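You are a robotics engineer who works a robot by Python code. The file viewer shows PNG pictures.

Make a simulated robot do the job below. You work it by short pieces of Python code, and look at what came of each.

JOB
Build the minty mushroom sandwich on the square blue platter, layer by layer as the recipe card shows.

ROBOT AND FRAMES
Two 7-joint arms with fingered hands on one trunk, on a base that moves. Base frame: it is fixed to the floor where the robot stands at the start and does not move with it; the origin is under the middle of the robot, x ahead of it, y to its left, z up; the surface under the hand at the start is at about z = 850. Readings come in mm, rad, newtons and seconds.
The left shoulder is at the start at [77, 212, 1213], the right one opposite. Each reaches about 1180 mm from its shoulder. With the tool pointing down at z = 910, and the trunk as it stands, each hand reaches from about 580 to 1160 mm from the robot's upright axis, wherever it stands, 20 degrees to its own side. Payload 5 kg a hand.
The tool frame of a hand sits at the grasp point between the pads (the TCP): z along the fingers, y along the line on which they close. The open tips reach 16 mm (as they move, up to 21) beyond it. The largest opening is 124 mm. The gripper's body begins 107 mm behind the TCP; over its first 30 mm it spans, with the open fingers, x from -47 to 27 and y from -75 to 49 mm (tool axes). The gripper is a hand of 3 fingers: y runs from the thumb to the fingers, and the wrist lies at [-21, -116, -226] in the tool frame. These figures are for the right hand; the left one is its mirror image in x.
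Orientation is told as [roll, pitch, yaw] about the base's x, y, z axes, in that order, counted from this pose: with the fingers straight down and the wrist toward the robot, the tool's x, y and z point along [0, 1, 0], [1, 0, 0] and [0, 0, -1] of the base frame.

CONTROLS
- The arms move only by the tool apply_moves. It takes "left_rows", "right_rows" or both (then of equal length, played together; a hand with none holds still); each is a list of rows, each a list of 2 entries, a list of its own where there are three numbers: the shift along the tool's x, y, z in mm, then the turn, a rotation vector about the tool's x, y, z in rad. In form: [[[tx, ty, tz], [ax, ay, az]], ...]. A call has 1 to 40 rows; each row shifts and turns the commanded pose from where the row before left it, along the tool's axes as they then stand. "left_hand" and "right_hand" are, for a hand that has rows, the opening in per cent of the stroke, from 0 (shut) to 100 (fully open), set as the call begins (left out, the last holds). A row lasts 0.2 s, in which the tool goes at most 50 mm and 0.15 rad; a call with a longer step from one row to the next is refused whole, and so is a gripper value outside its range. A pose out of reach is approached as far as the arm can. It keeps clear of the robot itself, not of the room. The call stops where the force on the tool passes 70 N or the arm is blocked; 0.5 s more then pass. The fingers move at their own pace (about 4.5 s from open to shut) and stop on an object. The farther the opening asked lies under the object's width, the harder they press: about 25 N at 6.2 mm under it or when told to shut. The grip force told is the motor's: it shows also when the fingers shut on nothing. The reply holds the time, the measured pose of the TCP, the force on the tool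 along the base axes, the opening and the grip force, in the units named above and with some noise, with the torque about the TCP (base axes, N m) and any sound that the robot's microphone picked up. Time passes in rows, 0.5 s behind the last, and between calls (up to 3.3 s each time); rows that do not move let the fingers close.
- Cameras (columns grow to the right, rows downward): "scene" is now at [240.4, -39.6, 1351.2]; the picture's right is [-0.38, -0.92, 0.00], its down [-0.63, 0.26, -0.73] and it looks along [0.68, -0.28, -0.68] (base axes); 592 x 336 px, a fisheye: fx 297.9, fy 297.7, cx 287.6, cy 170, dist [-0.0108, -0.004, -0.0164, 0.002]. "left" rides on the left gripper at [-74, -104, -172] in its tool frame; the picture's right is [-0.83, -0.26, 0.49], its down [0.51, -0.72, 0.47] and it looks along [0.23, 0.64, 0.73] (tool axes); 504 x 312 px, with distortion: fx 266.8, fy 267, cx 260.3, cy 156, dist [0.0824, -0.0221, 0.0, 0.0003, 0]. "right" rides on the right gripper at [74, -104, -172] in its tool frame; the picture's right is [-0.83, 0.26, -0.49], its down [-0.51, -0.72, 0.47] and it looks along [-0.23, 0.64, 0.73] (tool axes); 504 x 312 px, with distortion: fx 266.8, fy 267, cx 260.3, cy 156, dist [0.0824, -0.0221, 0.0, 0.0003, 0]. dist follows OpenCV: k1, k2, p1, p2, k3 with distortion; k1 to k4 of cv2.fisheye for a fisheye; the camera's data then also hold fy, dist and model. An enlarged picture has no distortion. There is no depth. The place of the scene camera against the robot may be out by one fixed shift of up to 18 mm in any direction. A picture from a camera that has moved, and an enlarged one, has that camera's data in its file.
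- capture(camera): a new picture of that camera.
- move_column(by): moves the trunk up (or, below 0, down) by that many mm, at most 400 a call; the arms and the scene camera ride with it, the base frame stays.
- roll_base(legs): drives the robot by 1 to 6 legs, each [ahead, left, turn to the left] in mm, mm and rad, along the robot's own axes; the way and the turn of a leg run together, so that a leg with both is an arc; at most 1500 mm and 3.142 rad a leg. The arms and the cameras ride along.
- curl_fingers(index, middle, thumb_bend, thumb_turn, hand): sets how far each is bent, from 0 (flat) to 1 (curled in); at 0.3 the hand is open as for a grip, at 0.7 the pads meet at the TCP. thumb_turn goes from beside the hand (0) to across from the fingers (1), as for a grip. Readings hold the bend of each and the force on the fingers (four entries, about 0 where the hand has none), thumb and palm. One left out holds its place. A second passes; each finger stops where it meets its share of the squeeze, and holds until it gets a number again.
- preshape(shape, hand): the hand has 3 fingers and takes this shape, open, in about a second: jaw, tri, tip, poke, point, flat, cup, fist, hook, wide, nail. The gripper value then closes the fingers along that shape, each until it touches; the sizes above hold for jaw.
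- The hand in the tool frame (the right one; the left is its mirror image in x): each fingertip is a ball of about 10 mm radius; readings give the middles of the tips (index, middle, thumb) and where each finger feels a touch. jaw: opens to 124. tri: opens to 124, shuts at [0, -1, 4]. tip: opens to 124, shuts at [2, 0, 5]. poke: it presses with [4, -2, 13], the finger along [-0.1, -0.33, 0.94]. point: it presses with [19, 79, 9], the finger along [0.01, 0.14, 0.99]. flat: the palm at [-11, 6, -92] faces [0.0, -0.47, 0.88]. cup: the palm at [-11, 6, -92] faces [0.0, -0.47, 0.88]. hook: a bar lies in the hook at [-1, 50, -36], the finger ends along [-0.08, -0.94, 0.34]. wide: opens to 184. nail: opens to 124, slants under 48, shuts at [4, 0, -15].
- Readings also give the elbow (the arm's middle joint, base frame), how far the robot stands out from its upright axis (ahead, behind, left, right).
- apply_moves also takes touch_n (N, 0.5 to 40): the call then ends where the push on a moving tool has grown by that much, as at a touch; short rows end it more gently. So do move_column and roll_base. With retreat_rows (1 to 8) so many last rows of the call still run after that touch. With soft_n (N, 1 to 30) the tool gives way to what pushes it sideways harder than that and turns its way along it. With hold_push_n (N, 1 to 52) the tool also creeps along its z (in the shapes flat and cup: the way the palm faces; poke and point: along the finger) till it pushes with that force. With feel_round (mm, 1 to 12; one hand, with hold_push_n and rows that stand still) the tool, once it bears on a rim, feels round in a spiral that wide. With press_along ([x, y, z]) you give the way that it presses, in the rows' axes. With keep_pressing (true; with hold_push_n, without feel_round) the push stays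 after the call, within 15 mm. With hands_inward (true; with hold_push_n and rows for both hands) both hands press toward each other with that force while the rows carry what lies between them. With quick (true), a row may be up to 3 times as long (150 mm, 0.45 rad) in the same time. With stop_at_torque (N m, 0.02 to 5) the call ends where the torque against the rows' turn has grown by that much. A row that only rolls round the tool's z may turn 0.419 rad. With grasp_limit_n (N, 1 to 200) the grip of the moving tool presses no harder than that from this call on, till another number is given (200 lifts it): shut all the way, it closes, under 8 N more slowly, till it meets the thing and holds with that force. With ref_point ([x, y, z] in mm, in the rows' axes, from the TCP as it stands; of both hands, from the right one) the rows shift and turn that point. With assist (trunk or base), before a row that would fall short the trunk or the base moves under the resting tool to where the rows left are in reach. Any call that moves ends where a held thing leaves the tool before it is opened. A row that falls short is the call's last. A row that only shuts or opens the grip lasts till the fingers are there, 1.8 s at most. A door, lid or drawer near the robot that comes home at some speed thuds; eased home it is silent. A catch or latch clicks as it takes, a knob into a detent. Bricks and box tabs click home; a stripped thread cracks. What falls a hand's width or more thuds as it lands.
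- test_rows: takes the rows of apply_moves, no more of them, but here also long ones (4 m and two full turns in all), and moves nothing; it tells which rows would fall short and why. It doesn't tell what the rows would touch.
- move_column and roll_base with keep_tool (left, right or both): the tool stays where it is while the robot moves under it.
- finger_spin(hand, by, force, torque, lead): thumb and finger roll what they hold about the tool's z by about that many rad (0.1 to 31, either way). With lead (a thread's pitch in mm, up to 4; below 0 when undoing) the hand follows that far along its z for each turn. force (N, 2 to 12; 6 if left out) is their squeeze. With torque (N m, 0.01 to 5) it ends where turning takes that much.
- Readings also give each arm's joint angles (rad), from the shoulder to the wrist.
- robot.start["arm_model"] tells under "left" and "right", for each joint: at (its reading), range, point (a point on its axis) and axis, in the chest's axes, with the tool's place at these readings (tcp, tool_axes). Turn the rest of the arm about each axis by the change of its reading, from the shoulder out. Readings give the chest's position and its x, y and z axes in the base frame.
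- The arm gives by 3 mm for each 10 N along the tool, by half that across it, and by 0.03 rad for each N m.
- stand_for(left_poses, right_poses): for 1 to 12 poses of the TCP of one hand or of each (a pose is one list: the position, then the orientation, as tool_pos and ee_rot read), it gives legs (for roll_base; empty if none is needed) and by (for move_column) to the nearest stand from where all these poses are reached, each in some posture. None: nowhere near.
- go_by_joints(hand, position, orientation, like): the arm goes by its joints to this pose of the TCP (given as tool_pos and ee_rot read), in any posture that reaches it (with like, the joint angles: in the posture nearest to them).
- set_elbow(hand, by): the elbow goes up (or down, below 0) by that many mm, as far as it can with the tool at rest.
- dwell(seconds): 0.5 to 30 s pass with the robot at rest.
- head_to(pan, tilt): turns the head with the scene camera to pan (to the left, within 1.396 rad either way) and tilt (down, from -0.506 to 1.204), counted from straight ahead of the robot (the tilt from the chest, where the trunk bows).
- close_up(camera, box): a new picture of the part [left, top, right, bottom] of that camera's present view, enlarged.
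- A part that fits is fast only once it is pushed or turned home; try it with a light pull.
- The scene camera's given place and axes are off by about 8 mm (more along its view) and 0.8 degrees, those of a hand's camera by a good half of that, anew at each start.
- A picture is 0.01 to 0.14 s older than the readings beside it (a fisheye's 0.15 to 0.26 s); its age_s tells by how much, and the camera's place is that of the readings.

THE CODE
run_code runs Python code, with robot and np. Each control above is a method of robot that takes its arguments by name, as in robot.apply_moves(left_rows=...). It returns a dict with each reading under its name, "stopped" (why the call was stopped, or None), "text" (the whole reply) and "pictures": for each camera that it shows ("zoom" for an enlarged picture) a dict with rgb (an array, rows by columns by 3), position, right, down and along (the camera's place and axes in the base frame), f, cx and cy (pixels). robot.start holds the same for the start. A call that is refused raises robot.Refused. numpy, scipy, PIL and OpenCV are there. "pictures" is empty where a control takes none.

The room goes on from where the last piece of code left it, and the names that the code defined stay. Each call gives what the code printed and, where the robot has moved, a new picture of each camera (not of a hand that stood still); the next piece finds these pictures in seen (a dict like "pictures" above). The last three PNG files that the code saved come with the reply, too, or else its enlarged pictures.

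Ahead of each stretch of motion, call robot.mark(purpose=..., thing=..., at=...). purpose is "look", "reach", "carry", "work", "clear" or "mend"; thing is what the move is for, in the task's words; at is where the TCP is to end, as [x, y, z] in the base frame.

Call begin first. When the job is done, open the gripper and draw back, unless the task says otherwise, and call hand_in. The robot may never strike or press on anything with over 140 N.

Request:
begin()

```text
The code runs in /workdir/runs/start0.
t: 0.0
left_tool_pos: [819.3, 17.7, 1154.0]
left_ee_rot: [0.002, 0.0, 0.002]
left_force: [0.1, -0.5, 0.4]
left_ft_torque: [-0.02, -0.02, 0.0]
left_gripper_width: 123.6
left_grasp_force: 0.0
left_shape: jaw
left_bend: [0.3, 0.3, 0.3, 0.97]
left_finger forces: [0.1, 0.0, 0.1, 0.0, 0.1, 0.0]
left_fingertips: [[-8.5, 71.0, 4.0], [15.7, 70.9, 5.2], [-0.5, -72.2, 1.8]]
left_joint angles: [1.508, -0.4, 0.021, 1.672, -0.424, -2.007, -0.065]
left_elbow: [462.7, 29.9, 1006.0]
right_tool_pos: [576.8, -322.4, 1153.4]
right_ee_rot: [0.002, -0.002, 0.0]
right_force: [-0.3, -1.9, 0.6]
right_ft_torque: [0.01, 0.03, -0.01]
right_gripper_width: 123.6
right_grasp_force: 0.0
right_shape: jaw
right_bend: [0.3, 0.3, 0.3, 0.97]
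right_finger forces: [0.0, 0.1, 0.0, 0.1, 0.1, 0.1]
right_fingertips: [[9.4, 70.6, 4.2], [-15.5, 72.1, 4.7], [-0.2, -72.1, 1.9]]
right_joint angles: [1.466, 1.166, -0.394, 2.311, -1.897, 1.785, -2.295]
right_elbow: [258.2, -646.1, 1123.7]
trunk travel left (down, up): [-408.0, 155.0]
robot x, y, heading: [-3.4, 2.0, -0.002]
stands out: [915.0, 268.0, 298.0, 741.0]
chest position: [58.8, 0.5, 1224.0]
chest axes: [[0.8735, 0.0, -0.4869], [0.0, 1.0, 0.0], [0.4869, 0.0, 0.8735]]
head pan, tilt: [-0.391, 0.747]
at 0 s; pictures: scene, right, left
```

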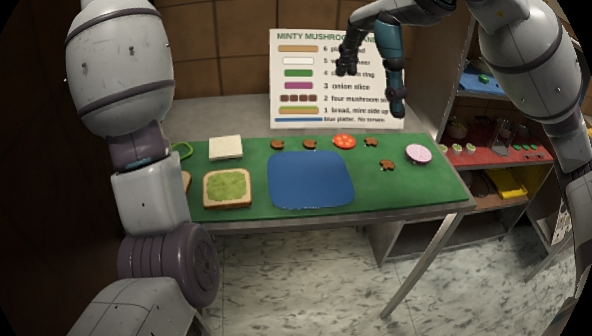

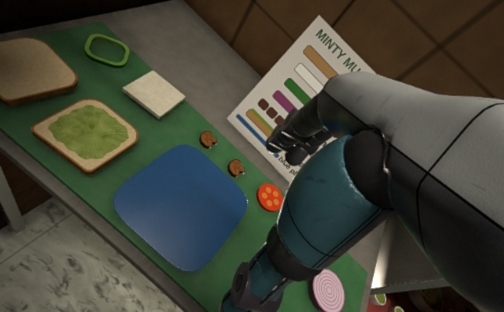

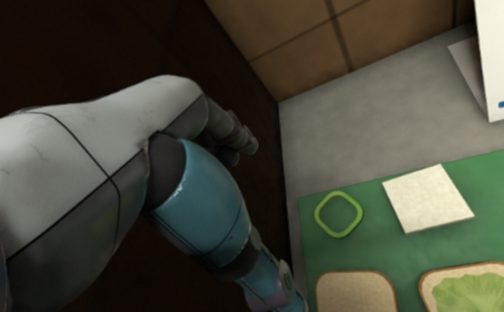

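```python
from PIL import Image
import cv2
def sv(p,name): Image.fromarray(p['rgb']).save(name)
r=robot.close_up(camera='scene',box=[260,20,420,135]); z1=r['pictures']['zoom']; sv(z1,'a.png')
r=robot.close_up(camera='scene',box=[160,115,310,220]); z2=r['pictures']['zoom']; sv(z2,'b.png')
r=robot.close_up(camera='scene',box=[260,115,450,220]); z3=r['pictures']['zoom']; sv(z3,'c.png')
print(r['text']); print({k:v for k,v in z3.items() if k!='rgb'}, z3['rgb'].shape)
print(robot.start.keys())
for c in robot.start['pictures']: print(c,{k:v for k,v in robot.start['pictures'][c].items() if k!='rgb'})
print(robot.start['arm_model'])
```

```text
2.79 times; it has an f, cx and cy of its own
{'position': array([ 240.4,  -39.6, 1351.2]), 'right': array([-0.3807, -0.9247,  0.    ]), 'down': array([-0.6277,  0.2584, -0.7343]), 'along': array([ 0.679 , -0.2796, -0.6788]), 'f': 831.1, 'cx': 78.0, 'cy': 303.8, 'age_s': 0.231} (592, 592, 3)
dict_keys(['stopped', 'text', 't', 'left_tool_pos', 'left_ee_rot', 'left_force', 'left_ft_torque', 'left_gripper_width', 'left_grasp_force', 'left_shape', 'left_bend', 'left_finger forces', 'left_fingertips', 'left_joint angles', 'left_elbow', 'right_tool_pos', 'right_ee_rot', 'right_force', 'right_ft_torque', 'right_gripper_width', 'right_grasp_force', 'right_shape', 'right_bend', 'right_finger forces', 'right_fingertips', 'right_joint angles', 'right_elbow', 'trunk travel left (down, up)', 'robot x, y, heading', 'stands out', 'chest position', 'chest axes', 'head pan, tilt', 'pictures', 'arm_model'])
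scene {'position': array([ 240.4,  -39.6, 1351.2]), 'right': array([-0.3807, -0.9247,  0.    ]), 'down': array([-0.6277,  0.2584, -0.7343]), 'along': array([ 0.679 , -0.2796, -0.6788]), 'f': 297.9, 'cx': 287.6, 'cy': 170.0, 'fy': 297.7, 'dist': array([-0.0108, -0.004 , -0.0164,  0.002 ]), 'model': 'fisheye', 'age_s': 0.231}
right {'position': array([ 471.8, -249.8, 1326.2]), 'right': array([ 0.261 , -0.8297,  0.4935]), 'down': array([-0.7214, -0.5073, -0.4715]), 'along': array([ 0.6415, -0.233 , -0.7309]), 'f': 266.8, 'cx': 260.3, 'cy': 156.0, 'fy': 267.0, 'dist': array([ 0.0824, -0.0221,  0.    ,  0.0003,  0.    ]), 'model': 'radial', 'age_s': 0.076}
left {'position': array([ 715. ,  -55.9, 1325. ]), 'right': array([-0.2625, -0.8302, -0.4918]), 'down': array([-0.7222,  0.507 , -0.4704]), 'along': array([ 0.6399,  0.2317, -0.7327]), 'f': 266.8, 'cx': 260.3, 'cy': 156.0, 'fy': 267.0, 'dist': array([ 0.0824, -0.0221,  0.    ,  0.0003,  0.    ]), 'model': 'radial', 'age_s': 0.076}
{'left': {'at': [1.50709, -0.39916, 0.02164, 1.67133, -0.42342, -2.00783, -0.06493], 'range': [[-1.15192, 2.96706], [-0.40143, 2.56563], [-2.56563, 2.56563], [0.03491, 2.51327], [-2.86234, 2.86234], [-2.00713, 2.00713], [-3.00197, 3.00197]], 'point': [[20.0, 127.9, 0.0], [20.0, 211.7, 0.0], [152.0, 156.0, -8.4], [462.5, 26.6, 7.8], [492.7, 21.1, 150.3], [486.5, 38.7, 450.0], [536.8, 38.7, 427.7]], 'axis': [[0.0, -1.0, 0.0], [0.0636, 0.0, 0.998], [-0.9196, 0.3886, 0.0586], [-0.3863, -0.9212, 0.0463], [0.0207, -0.0588, -0.9981], [0.0267, -0.9979, 0.0594], [-0.9143, -0.0003, 0.4051]], 'slides': [False, False, False, False, False, False, False], 'tcp': [697.3, 17.4, 309.3], 'tool_axes': [[-0.0004, 1.0, -0.0001], [0.8737, 0.0004, 0.4864], [0.4864, 0.0001, -0.8737]]}, 'right': {'at': [1.46555, 1.16675,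 -0.39427, 2.31099, -1.89647, 1.7853, -2.29563], 'range': [[-1.15192, 2.96706], [-0.40143, 2.56563], [-2.56563, 2.56563], [0.03491, 2.51327], [-2.86234, 2.86234], [-2.00713, 2.00713], [-3.00197, 3.00197]], 'point': [[20.0, -128.0, 0.0], [20.0, -211.7, 0.0], [76.1, -343.7, -5.9], [223.2, -646.2, 11.9], [253.9, -563.5, 128.0], [274.1, -343.8, 331.7], [324.4, -343.8, 309.5]], 'axis': [[0.0, -1.0, 0.0], [-0.105, 0.0, -0.9945], [0.391, -0.9194, -0.0413], [-0.8039, -0.3631, 0.4712], [0.0672, 0.7316, 0.6784], [-0.3028, 0.6628, -0.6848], [0.9146, 0.0, -0.4044]], 'slides': [False, False, False, False, False, False, False], 'tcp': [485.0, -322.5, 191.1], 'tool_axes': [[-0.0001, 1.0, -0.0002], [0.8734, 0.0001, 0.487], [0.487, -0.0001, -0.8734]]}}
at 0 s; pictures: a.png, b.png, c.png
```

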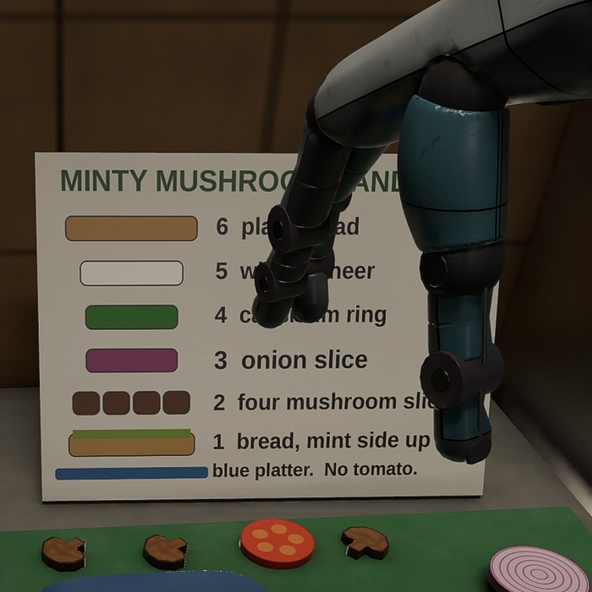

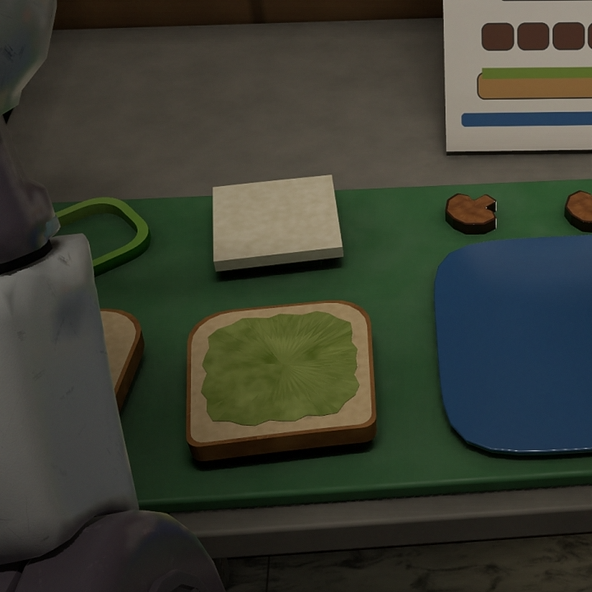

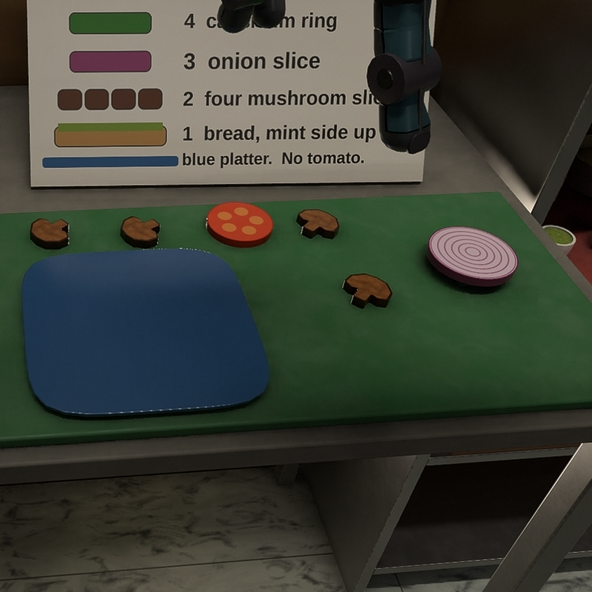

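```python
Z={}
def zoom(cam,box,name):
    p=robot.close_up(camera=cam,box=box)['pictures']['zoom']; Z[name]=p; sv(p,name+'.png'); return p
Z['s_card']=z1;Z['s_l']=z2;Z['s_r']=z3
zoom('right',[0,20,200,190],'r_l')
zoom('right',[100,110,300,290],'r_m')
zoom('left',[290,140,504,312],'l_l')
for k in Z: print(k,Z[k]['rgb'].shape,Z[k]['f'],Z[k]['cx'],Z[k]['cy'],Z[k]['along'])
```

```text
s_card (592, 592, 3) 933.9 95.3 632.6 [ 0.679  -0.2796 -0.6788]
s_l (592, 592, 3) 1095.9 508.4 305.9 [ 0.679  -0.2796 -0.6788]
s_r (592, 592, 3) 831.1 78.0 303.8 [ 0.679  -0.2796 -0.6788]
r_l (313, 504, 3) 500.2 463.9 249.1 [ 0.6415 -0.233  -0.7309]
r_m (313, 504, 3) 471.2 354.9 80.7 [ 0.6415 -0.233  -0.7309]
l_l (313, 504, 3) 496.3 43.6 29.6 [ 0.6399  0.2317 -0.7327]
at 0 s; pictures: r_l.png, r_m.png, l_l.png
```

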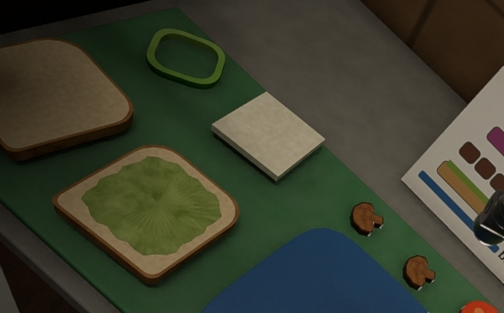

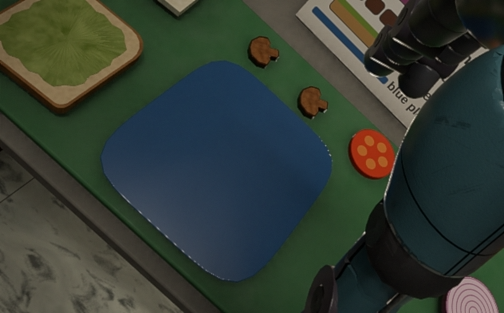

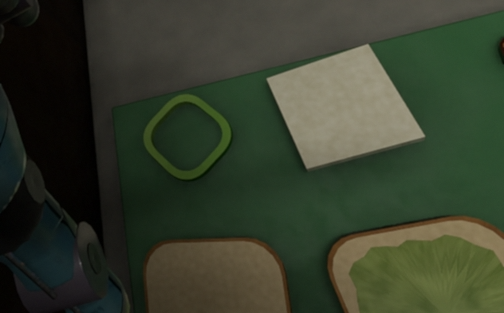

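```python
from scipy.spatial.transform import Rotation as Rot
def camR(p): return np.array([p['right'],p['down'],p['along']]).T
def ray(p,uv):
    uv=np.array(uv,float).reshape(1,1,2)
    K=np.array([[p['f'],0,p['cx']],[0,p.get('fy',p['f']),p['cy']],[0,0,1]])
    if p.get('model')=='fisheye': n=cv2.fisheye.undistortPoints(uv,K,np.array(p['dist']))[0,0]
    elif p.get('model')=='radial': n=cv2.undistortPoints(uv,K,np.array(p['dist']))[0,0]
    else: n=(uv[0,0]-[p['cx'],p['cy']])/p['f']
    d=camR(p)@np.array([n[0],n[1],1]); return np.array(p['position']),d/np.linalg.norm(d)
def onz(p,uv,z):
    o,d=ray(p,uv); return o+d*(z-o[2])/d[2]
def proj(p,P):
    P=np.array(P,float).reshape(-1,3); c=(P-p['position'])@camR(p)
    K=np.array([[p['f'],0,p['cx']],[0,p.get('fy',p['f']),p['cy']],[0,0,1]])
    if p.get('model')=='fisheye': return cv2.fisheye.projectPoints(c.reshape(-1,1,3),np.zeros(3),np.zeros(3),K,np.array(p['dist']))[0].reshape(-1,2)
    if p.get('model')=='radial': return cv2.projectPoints(c.reshape(-1,1,3),np.zeros(3),np.zeros(3),K,np.array(p['dist']))[0].reshape(-1,2)
    return c[:,:2]/c[:,2:]*p['f']+[p['cx'],p['cy']]
def tri(obs):
    A=np.zeros((3,3));b=np.zeros(3);rs=[]
    for p,uv in obs:
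        o,d=ray(p,uv);M=np.eye(3)-np.outer(d,d);A+=M;b+=M@o;rs.append((o,M))
    X=np.linalg.solve(A,b); return X.round(1),[round(float(np.linalg.norm(M@(X-o))),1) for o,M in rs]
def ortho(p,z,x0,x1,y0,y1,s=2,grid=50,gain=1.0):
    # up = +x, left=+y
    xs=np.arange(x1,x0,-1/s); ys=np.arange(y1,y0,-1/s)
    X,Y=np.meshgrid(xs,ys,indexing='ij')
    uv=proj(p,np.stack([X.ravel(),Y.ravel(),np.full(X.size,z)],1)).reshape(*X.shape,2).astype(np.float32)
    im=cv2.remap(p['rgb'],uv[...,0],uv[...,1],cv2.INTER_CUBIC)
    im=np.clip(im*float(gain),0,255).astype(np.uint8)
    if grid:
        ov=im.copy()
        for x in np.arange(np.ceil(x0/grid)*grid,x1,grid):
            r=int(round((x1-x)*s)); cv2.line(ov,(0,r),(im.shape[1],r),(255,255,255),1)
        for y in np.arange(np.ceil(y0/grid)*grid,y1,grid):
            c=int(round((y1-y)*s)); cv2.line(ov,(c,0),(c,im.shape[0]),(255,255,255),1)
        im=cv2.addWeighted(ov,.3,im,.7,0)
        for x in np.arange(np.ceil(x0/grid)*grid,x1,grid):
            r=int(round((x1-x)*s)); cv2.putText(im,str(int(x)),(2,r-2),0,.35,(255,255,0),1)
        for y in np.arange(np.ceil(y0/grid)*grid,y1,grid):
            c=int(round((y1-y)*s)); cv2.putText(im,str(int(y)),(c+2,10),0,.35,(255,255,0),1)
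    return im
np.set_printoptions(suppress=True,precision=3,linewidth=160)
# paneer top corners
for a,b,c in [((212.5,187),(266,92.5),(266.5,78)),((332,176),(325,139),(369,44)),((342.5,249),(277,177),(424.5,137)),((215,261),(211,126.5),(306.5,168))]:
    print(tri([(Z['s_l'],a),(Z['r_l'],b),(Z['l_l'],c)]),tri([(Z['r_l'],b),(Z['l_l'],c)]))
print('mush',tri([(Z['s_r'],(48,229)),(Z['r_m'],(261,49))]),tri([(Z['s_r'],(139,228)),(Z['r_m'],(310,99))]))
print('tom',tri([(Z['s_r'],(240,220)),(Z['r_m'],(373,153))]))
S0=robot.start['pictures']
print('onion',tri([(Z['s_r'],(473,252)),(S0['right'],(328,291))]))
print('mat corner',tri([(Z['r_l'],(178,8)),(Z['l_l'],(113,107))]))
Image.fromarray(ortho(S0['scene'],860,400,1000,-650,200,1.3)).save('a.png')
Image.fromarray(ortho(S0['right'],860,400,1000,-650,200,1.3,gain=1.4)).save('b.png')
Image.fromarray(ortho(S0['left'],860,500,1100,-550,300,1.3)).save('c.png')
```

```text
(array([925. , -94.5, 865.4]), [8.5, 4.7, 4.2]) (array([923.4, -98.8, 865.2]), [0.9, 0.9])
(array([ 909.3, -180.1,  865.2]), [7.9, 4.1, 4.4]) (array([ 906.5, -183.9,  868.8]), [1.0, 1.0])
(array([ 824.1, -164. ,  864.5]), [8.2, 4.0, 4.6]) (array([ 821.9, -168.1,  867.6]), [0.7, 0.7])
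(array([839. , -79.4, 865.9]), [8.6, 4.7, 4.1]) (array([837.9, -83.5, 864.4]), [0.4, 0.4])
mush (array([ 868.5, -268.4,  834.4]), [3.3, 3.3]) (array([ 840. , -356.2,  831.1]), [2.5, 2.5])
tom (array([ 822.9, -467.9,  821.2]), [3.8, 3.8])
onion (array([ 679.6, -649.1,  831.8]), [5.5, 5.5])
mat corner (array([986.2,  49.8, 843.6]), [1.9, 1.9])
at 0 s; pictures: a.png, b.png, c.png
```

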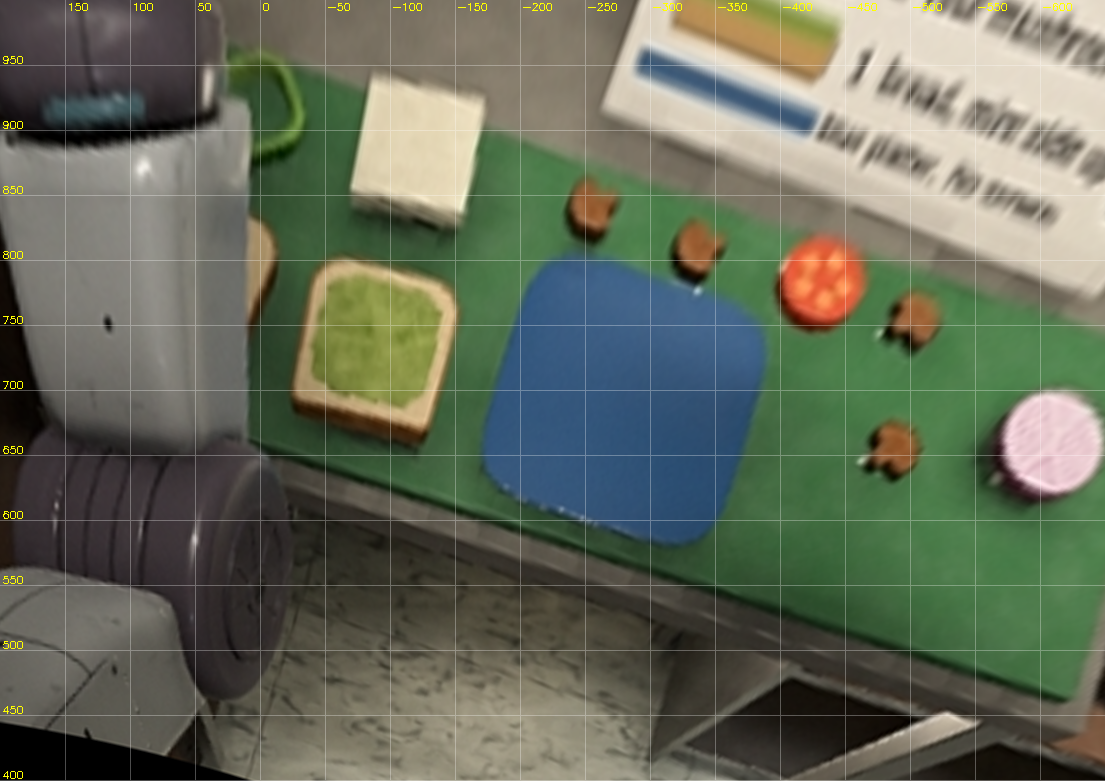

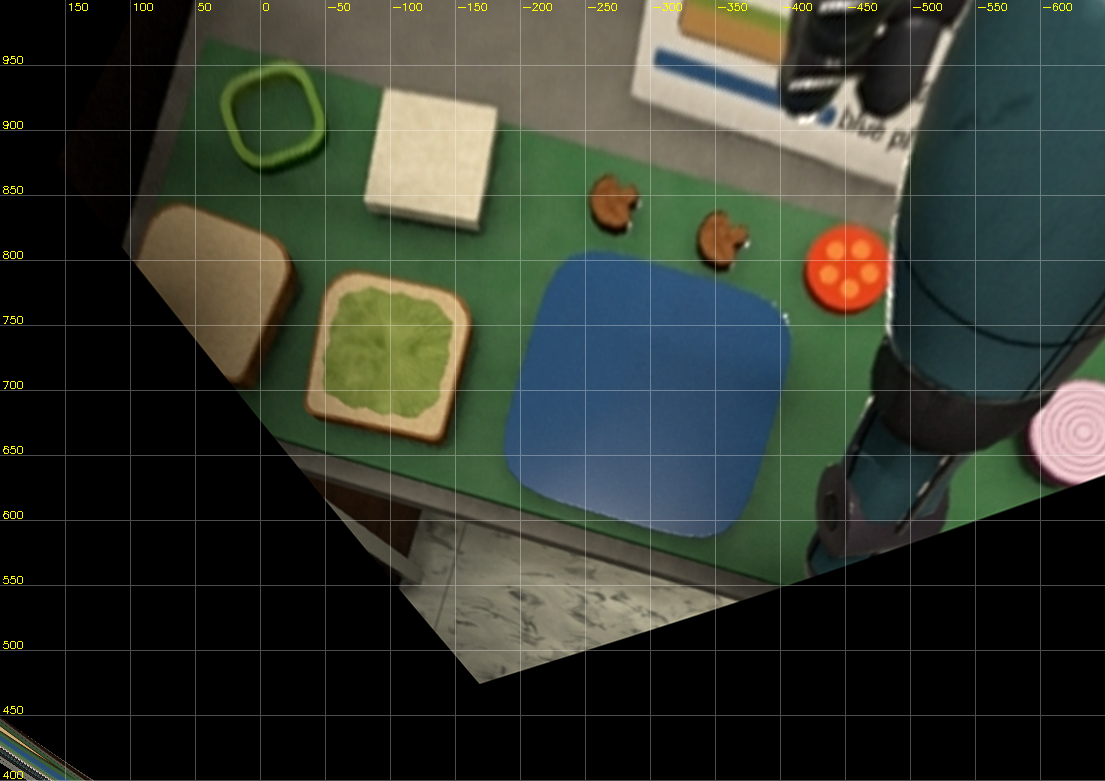

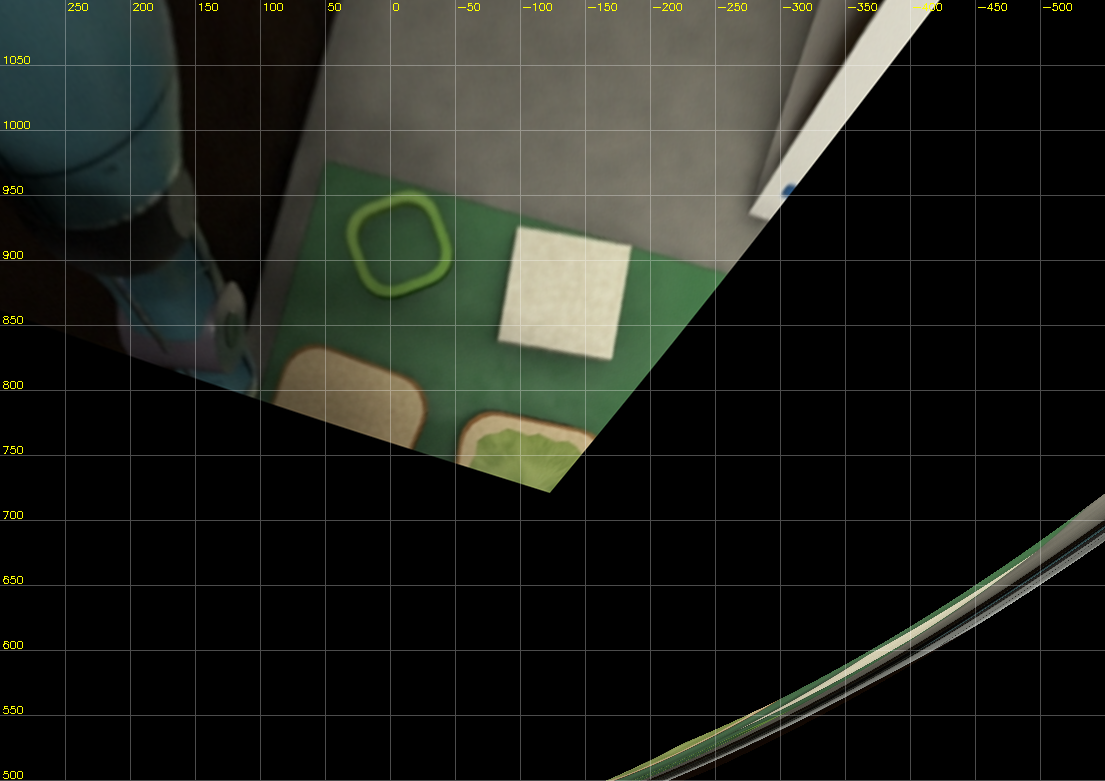

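```python
zoom('scene',[195,160,260,215],'s_bread')
zoom('scene',[265,125,325,165],'s_m12')
zoom('scene',[355,125,440,180],'s_m34')
```

```text
at 0 s; pictures: s_bread.png, s_m12.png, s_m34.png
```

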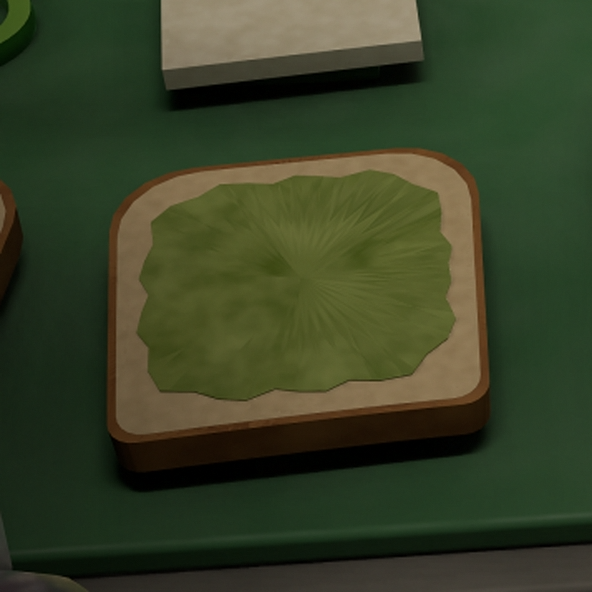

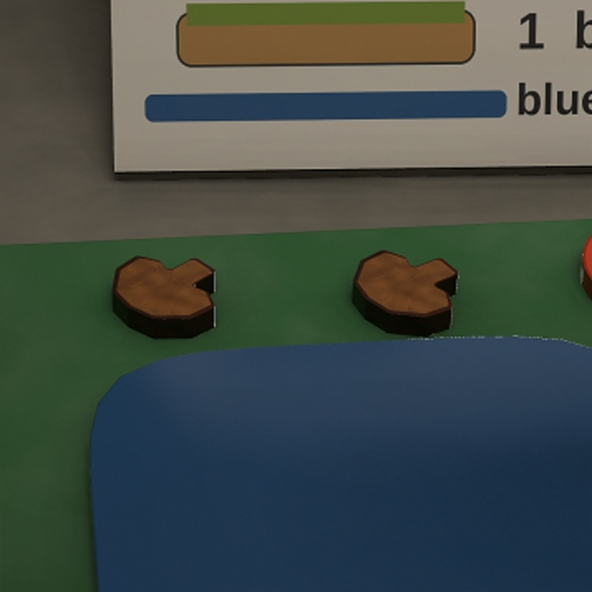

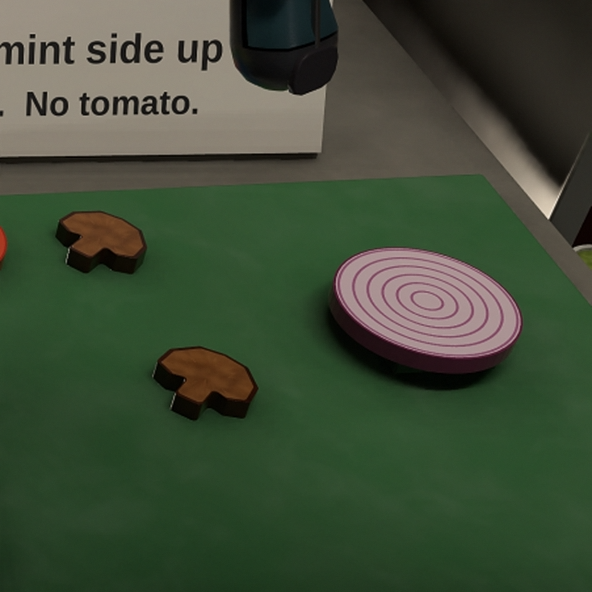

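```python
def bright(p,name,g=0.5,s=2):
    im=(255*(p['rgb']/255.)**g).astype(np.uint8); Image.fromarray(cv2.resize(im,None,fx=s,fy=s,interpolation=cv2.INTER_CUBIC)).save(name)
zoom('scene',[260,140,360,220],'s_plate')
bright(S0['scene'],'a.png'); bright(S0['left'],'b.png')
```

```text
at 0 s; pictures: s_plate.png, a.png, b.png
```

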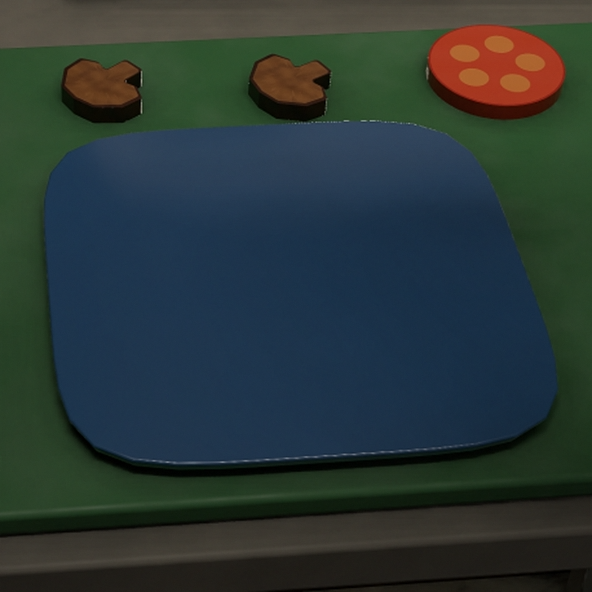

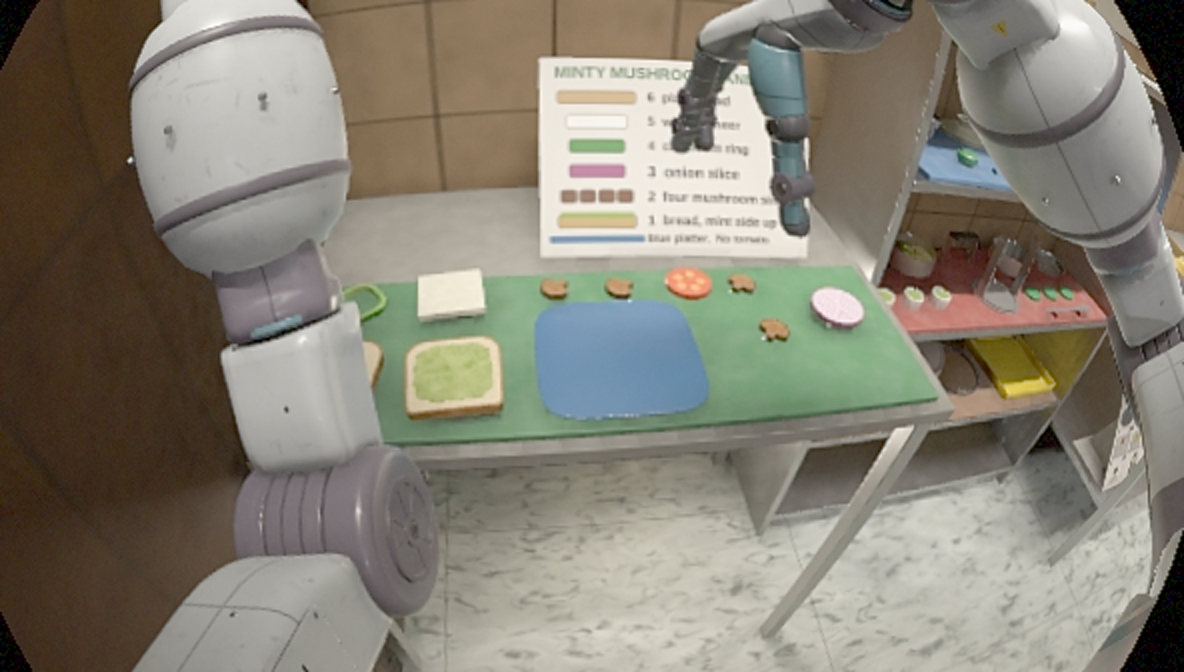

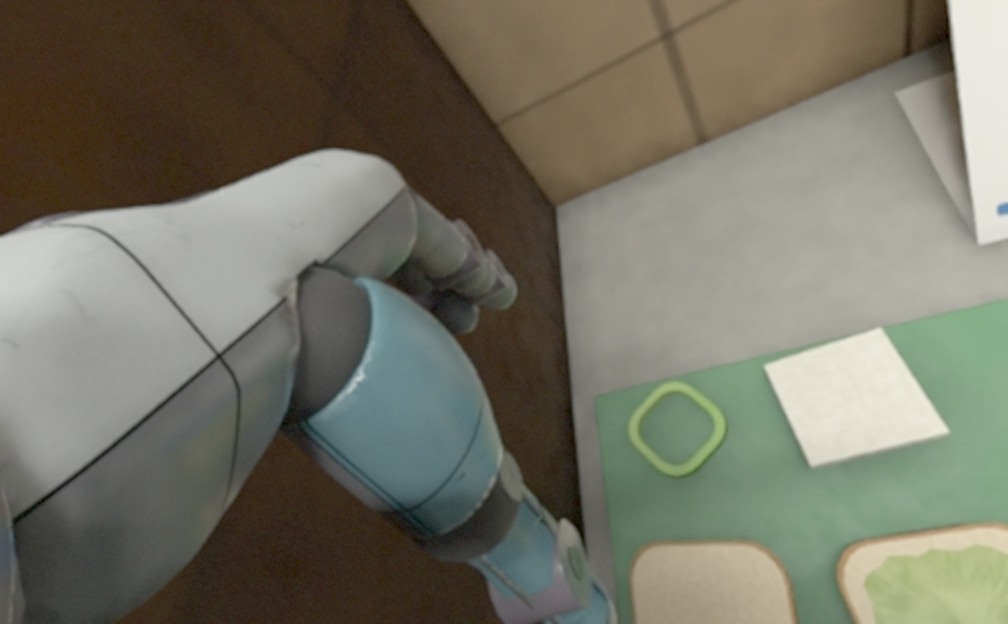

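```python
R0=np.array([[0,1,0],[1,0,0],[0,0,-1]],float).T
def Rof(rpy): return Rot.from_euler('xyz',rpy).as_matrix()@R0
AM=robot.start['arm_model']
def fk(hand,q,st):
    m=AM[hand]; R=np.eye(3); t=np.zeros(3); pts=[]
    for i in range(7):
        p=np.array(m['point'][i]); a=np.array(m['axis'][i]); a=a/np.linalg.norm(a)
        pts.append(R@p+t)
        Ri=Rot.from_rotvec(a*(q[i]-m['at'][i])).as_matrix()
        t=R@(p-Ri@p)+t; R=R@Ri
    C=np.array(st['chest axes']).T; c=np.array(st['chest position'])
    return C@(R@np.array(m['tcp'])+t)+c, C@R@np.array(m['tool_axes']).T, np.array([C@p+c for p in pts])
st=robot.start
for h in ['left','right']:
    p,R,pts=fk(h,st[h+'_joint angles'],st); print(p,R.round(2).tolist()); print(pts.round(0).tolist())
def ik(hand,q,P,Rg,st,it=60):
    q=np.array(q,float); rg=np.array(AM[hand]['range'])
    for _ in range(it):
        p,R,_p=fk(hand,q,st); e=np.r_[(P-p)/300,Rot.from_matrix(Rg@R.T).as_rotvec()]
        if np.linalg.norm(e)<1e-4: break
        J=np.zeros((6,7))
        for i in range(7):
            d=q.copy(); d[i]+=1e-4; p2,R2,_p=fk(hand,d,st); J[:,i]=np.r_[(p2-p)/300,Rot.from_matrix(R2@R.T).as_rotvec()]/1e-4
        for k in range(3):
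            dq=J.T@np.linalg.solve(J@J.T+1e-4*np.eye(6),e)
            bad=((q+dq<rg[:,0])&(q<=rg[:,0]+1e-3))|((q+dq>rg[:,1])&(q>=rg[:,1]-1e-3))
            if not bad.any(): break
            J[:,bad]=0
        q=np.clip(q+dq*min(1,.2/np.abs(dq).max()),rg[:,0],rg[:,1])
    return q,np.linalg.norm(e)
# wall line
w=[onz(S0['left'],uv,843) for uv in [(278.5,103),(284,175),(291,250)]]; print(w)
wd=(w[0]-w[2])[:2]; wd/=np.linalg.norm(wd); wn=np.array([-wd[1],wd[0]]); wc=wn@w[2][:2]; print(np.degrees(np.arctan2(wd[1],wd[0])),wn,wc)
def walld(P): return wc-np.array(P)[...,:2]@wn
q=st['left_joint angles']; P=np.array(st['left_tool_pos']); y=0
for P2,y2 in [((722,-97,960),-.2),((722,-97,872),-.2),((700,-295,930),-.28),((700,-295,872),-.28),((912,-10,950),-.28),((912,-10,868),.35),((770,30,872),-.33)]:
    for s in np.linspace(0,1,8)[1:]:
        q,e=ik('left',q,P+(np.array(P2)-P)*s,Rof([0,0,y+(y2-y)*s]),st)
    P=np.array(P2,float);y=y2
    pts=fk('left',q,st)[2]; print(P2,round(e,4),q.round(2),pts[3].round(0),walld(pts).round(0),walld(P).round(0))
ims=[ortho(Z['s_m12'],858,780,880,-380,-210,5,10,1.8),ortho(Z['s_m34'],858,610,790,-660,-450,5,10,1.8),ortho(Z['s_bread'],872,630,800,-170,0,5,10,1.8)]
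for im,n in zip(ims,'abc'): Image.fromarray(im).save(n+'.png')
```

```text
[ 818.457   17.364 1155.814] [[-0.0, 1.0, 0.0], [1.0, 0.0, 0.0], [0.0, 0.0, -1.0]]
[[76.0, 128.0, 1214.0], [76.0, 212.0, 1214.0], [188.0, 156.0, 1143.0], [467.0, 27.0, 1006.0], [562.0, 21.0, 1116.0], [702.0, 39.0, 1381.0], [735.0, 39.0, 1337.0]]
[ 575.74  -321.688 1155.146] [[-0.0, 1.0, 0.0], [1.0, -0.0, 0.0], [0.0, 0.0, -1.0]]
[[76.0, -128.0, 1214.0], [76.0, -211.0, 1214.0], [122.0, -343.0, 1182.0], [260.0, -646.0, 1126.0], [343.0, -563.0, 1212.0], [460.0, -343.0, 1380.0], [493.0, -343.0, 1337.0]]
[array([1262.755,   -2.19 ,  843.   ]), array([1051.467,   59.62 ,  843.   ]), array([896.395, 102.9  , 843.   ])]
-16.005472785514986 [0.276 0.961] 346.07307337609586
(722, -97, 960) 0.0 [ 1.04 -0.4  -0.28  1.89 -0.31 -1.85 -0.  ] [326.  16. 855.] [202. 121. 157. 240. 242. 228. 226.] 240.0
(722, -97, 872) 0.0 [ 0.91 -0.36 -0.3   1.86 -0.29 -1.69  0.02] [280.  34. 818.] [202. 121. 155. 236. 239. 228. 226.] 240.0
(700, -295, 930) 0.0 [ 1.13 -0.4  -0.63  1.6  -0.19 -1.74  0.38] [352.   6. 880.] [202. 121. 154. 243. 304. 415. 415.] 437.0
(700, -295, 872) 0.0 [ 1.06 -0.37 -0.66  1.58 -0.2  -1.64  0.4 ] [332.  21. 856.] [202. 121. 151. 235. 298. 415. 415.] 437.0
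(912, -10, 950) 0.0 [ 1.36 -0.09 -0.26  1.4   0.14 -1.6   0.05] [458. 162. 929.] [202. 121. 103.  64.  67.  83.  83.] 104.0
(912, -10, 868) 0.0 [ 1.27 -0.17 -0.3   1.33 -0.32 -1.59  0.62] [426. 119. 900.] [202. 121. 118. 114. 126. 155. 136.] 104.0
(770, 30, 872) 0.0 [ 1.03  0.01 -0.28  1.84  0.18 -1.69  0.04] [346. 209. 818.] [202. 121.  99.  49.  55.  78.  79.] 105.0
at 0 s; pictures: a.png, b.png, c.png
```

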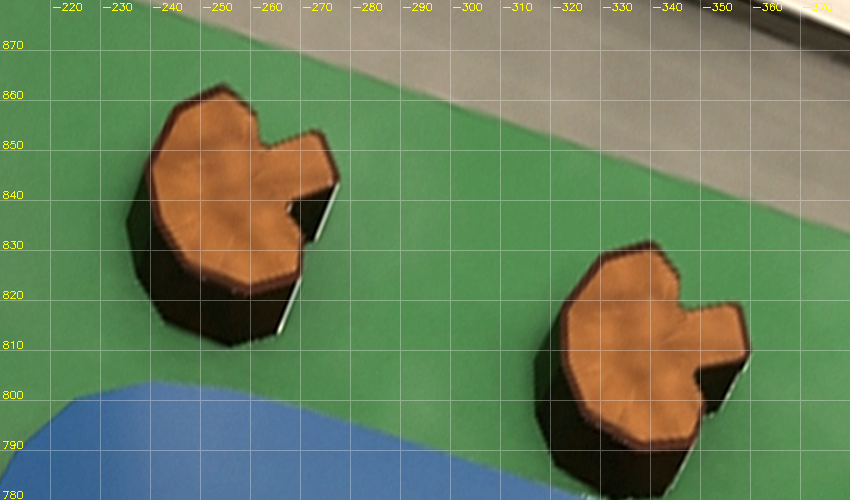

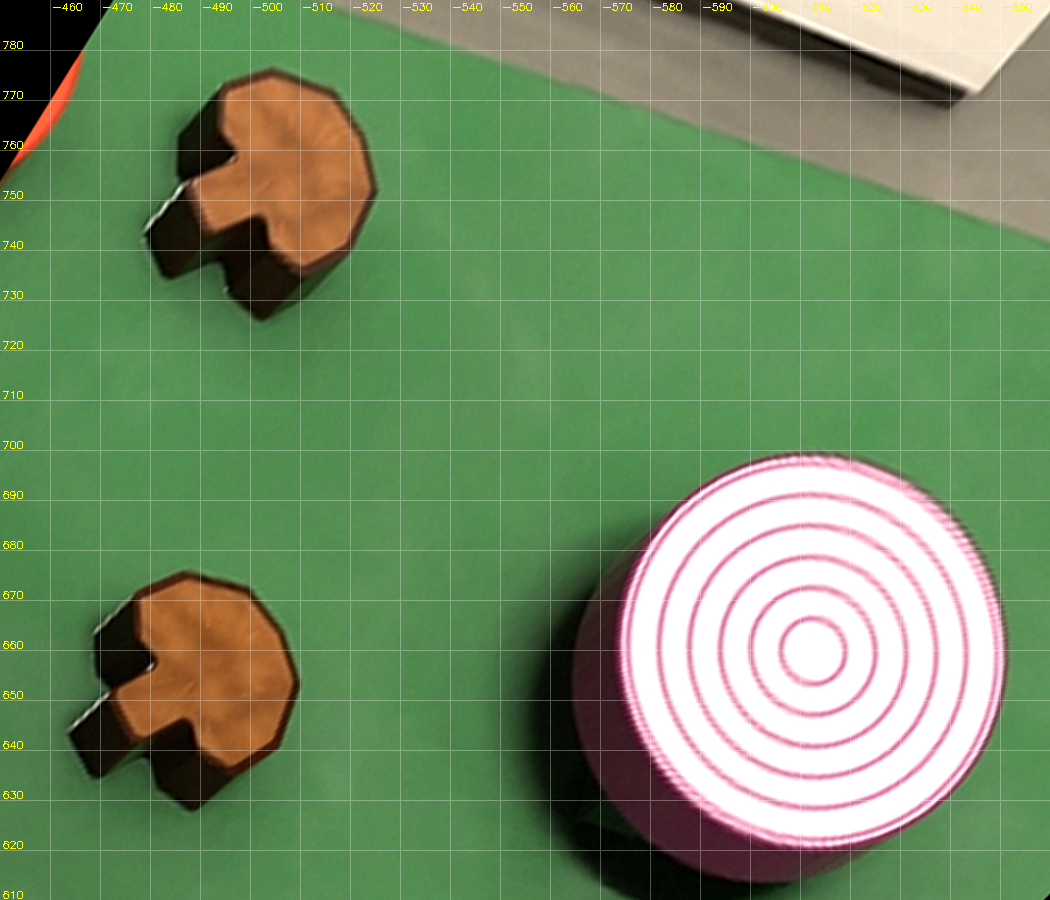

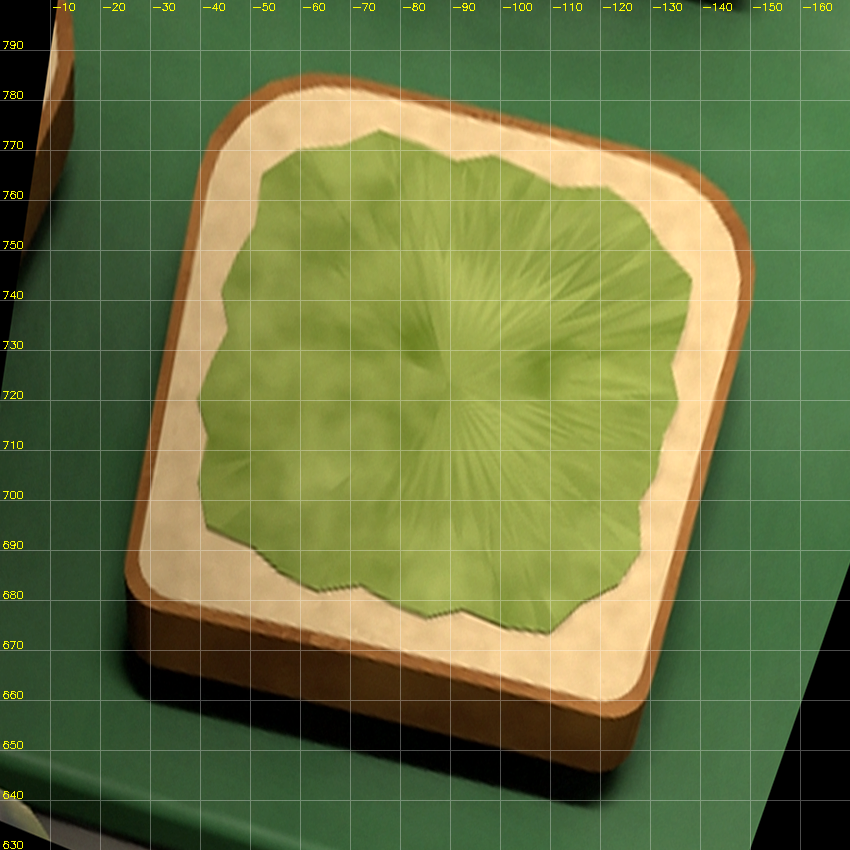

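```python
p=zoom('scene',[400,0,592,336],'s_right'); bright(p,'a.png',.6,1.5)
for uv in [(383,317),(381,265),(508,235),(537,250),(553,281),(522,215)]: print(uv,onz(S0['scene'],uv,0).round(0))
for uv in [(475,203),(432,135),(405,100)]: print(uv,onz(S0['scene'],uv,843).round(0))
p=zoom('right',[300,170,504,312],'r_right'); bright(p,'b.png',.6,1.5)
def rows_for(P0,Ra,poses):
    rows=[];P=np.array(P0,float);R=Ra
    for P2,R2 in poses:
        rows.append([(R.T@(np.array(P2)-P)).tolist(),Rot.from_matrix(R.T@R2).as_rotvec().tolist()]);P=np.array(P2,float);R=R2
    return rows
L=rows_for(st['left_tool_pos'],Rof(st['left_ee_rot']),[(P2,Rof([0,0,y2])) for P2,y2 in [((722,-97,960),-.2),((722,-97,872),-.2),((700,-295,930),-.28),((700,-295,872),-.28),((912,-10,950),-.28),((912,-10,868),.35),((770,30,872),-.33)]])
r=robot.test_rows(left_rows=L); print(r)
```

```text
(383, 317) [ 471. -623.    0.]
(381, 265) [ 727. -769.    0.]
(508, 235) [  457. -1697.     0.]
(537, 250) [  220. -1845.     0.]
(553, 281) [  -43. -1782.     0.]
(522, 215) [  502. -1982.     0.]
(475, 203) [ 448. -649.  843.]
(432, 135) [ 725. -739.  843.]
(405, 100) [ 939. -802.  843.]
{'stopped': None, 'text': 'every row is in reach\nleft fingertips at the last pose, as now bent (base frame): [[834.0, -2.0, 868.0], [842.0, 21.0, 867.0], [702.0, 53.0, 870.0]]', 'every row is in reach': '', 'left fingertips at the last pose, as now bent (base frame)': [[834.0, -2.0, 868.0], [842.0, 21.0, 867.0], [702.0, 53.0, 870.0]], 'pictures': {}}
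at 0 s; pictures: scene, a.png, r_right.png, b.png
```

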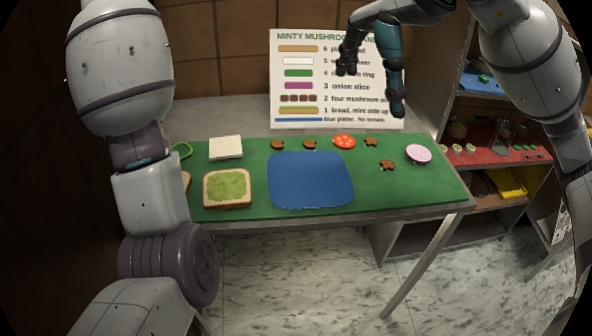

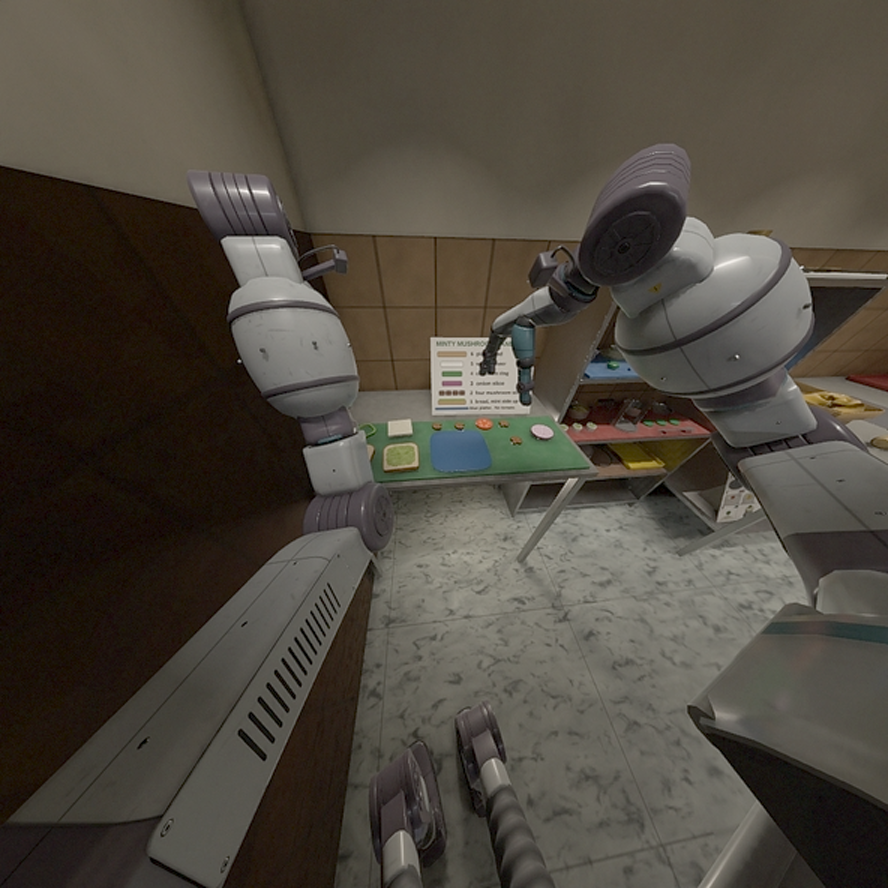

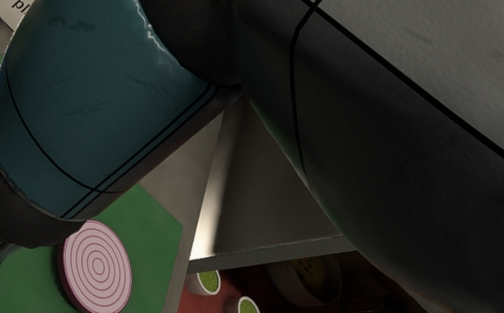

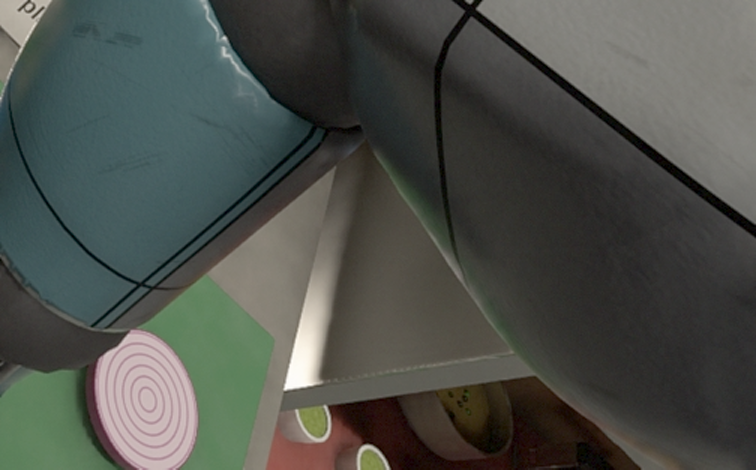

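```python
robot.mark(purpose='reach',thing='bread with mint (stand clear of the wall)',at=[819,-182,1154])
r=robot.roll_base(legs=[[0,-200,0]]); st=r; print(r['text'])
```

```text
t: 2.8
left_tool_pos: [821.2, -175.8, 1153.1]
left_ee_rot: [0.0, -0.001, 0.004]
left_force: [1.2, -0.7, -0.6]
left_ft_torque: [0.05, 0.02, 0.04]
left_gripper_width: 123.6
left_grasp_force: 0.1
left_shape: jaw
left_bend: [0.3, 0.3, 0.3, 0.97]
left_finger forces: [0.1, 0.0, 0.0, 0.1, 0.1, 0.0]
left_fingertips: [[-8.5, 71.0, 4.0], [15.7, 70.9, 5.2], [-0.5, -72.2, 1.8]]
left_joint angles: [1.508, -0.4, 0.021, 1.672, -0.424, -2.007, -0.065]
left_elbow: [468.2, -166.6, 1004.6]
right_tool_pos: [577.4, -516.7, 1153.2]
right_ee_rot: [0.0, 0.0, 0.003]
right_force: [-0.8, 0.2, -0.6]
right_ft_torque: [0.03, 0.03, -0.02]
right_gripper_width: 123.6
right_grasp_force: 0.1
right_shape: jaw
right_bend: [0.3, 0.3, 0.3, 0.97]
right_finger forces: [0.0, 0.1, 0.1, 0.0, 0.0, 0.0]
right_fingertips: [[9.4, 70.6, 4.2], [-15.5, 72.1, 4.7], [-0.2, -72.1, 1.9]]
right_joint angles: [1.466, 1.166, -0.394, 2.311, -1.897, 1.785, -2.295]
right_elbow: [260.9, -842.6, 1125.5]
trunk travel left (down, up): [-408.0, 155.0]
robot x, y, heading: [1.9, -199.2, 0.006]
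stands out: [915.0, 268.0, 297.0, 741.0]
chest position: [60.2, -195.4, 1224.1]
chest axes: [[0.8735, 0.0027, -0.4869], [-0.0028, 1.0, 0.0005], [0.4869, 0.0009, 0.8735]]
head pan, tilt: [-0.391, 0.747]
at 3 s; pictures: scene, right, left
```

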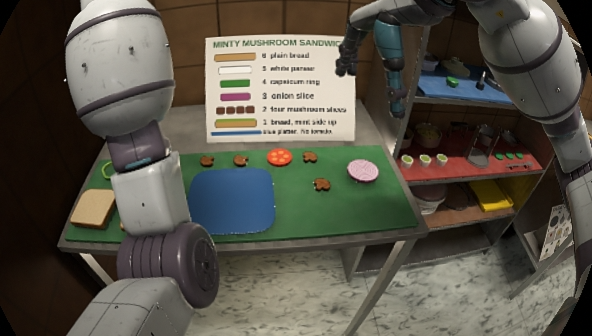

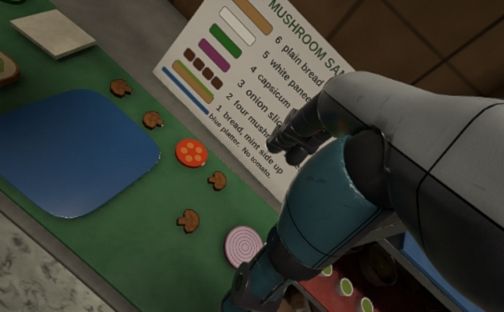

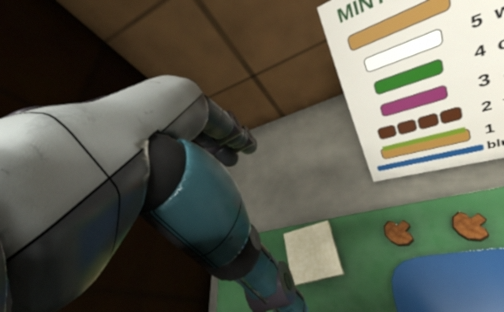

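```python
S1=dict(seen)
bright(zoom('scene',[195,30,365,150],'s1_card'),'a.png',.7,1)
zoom('scene',[190,135,300,185],'s1_m12')
zoom('scene',[295,140,390,200],'s1_m34')
bright(Z['s1_card'],'a.png',.7,1);bright(Z['s1_m12'],'b.png',.7,2);bright(Z['s1_m34'],'c.png',.7,2)
```

```text
at 3 s; pictures: a.png, b.png, c.png
```

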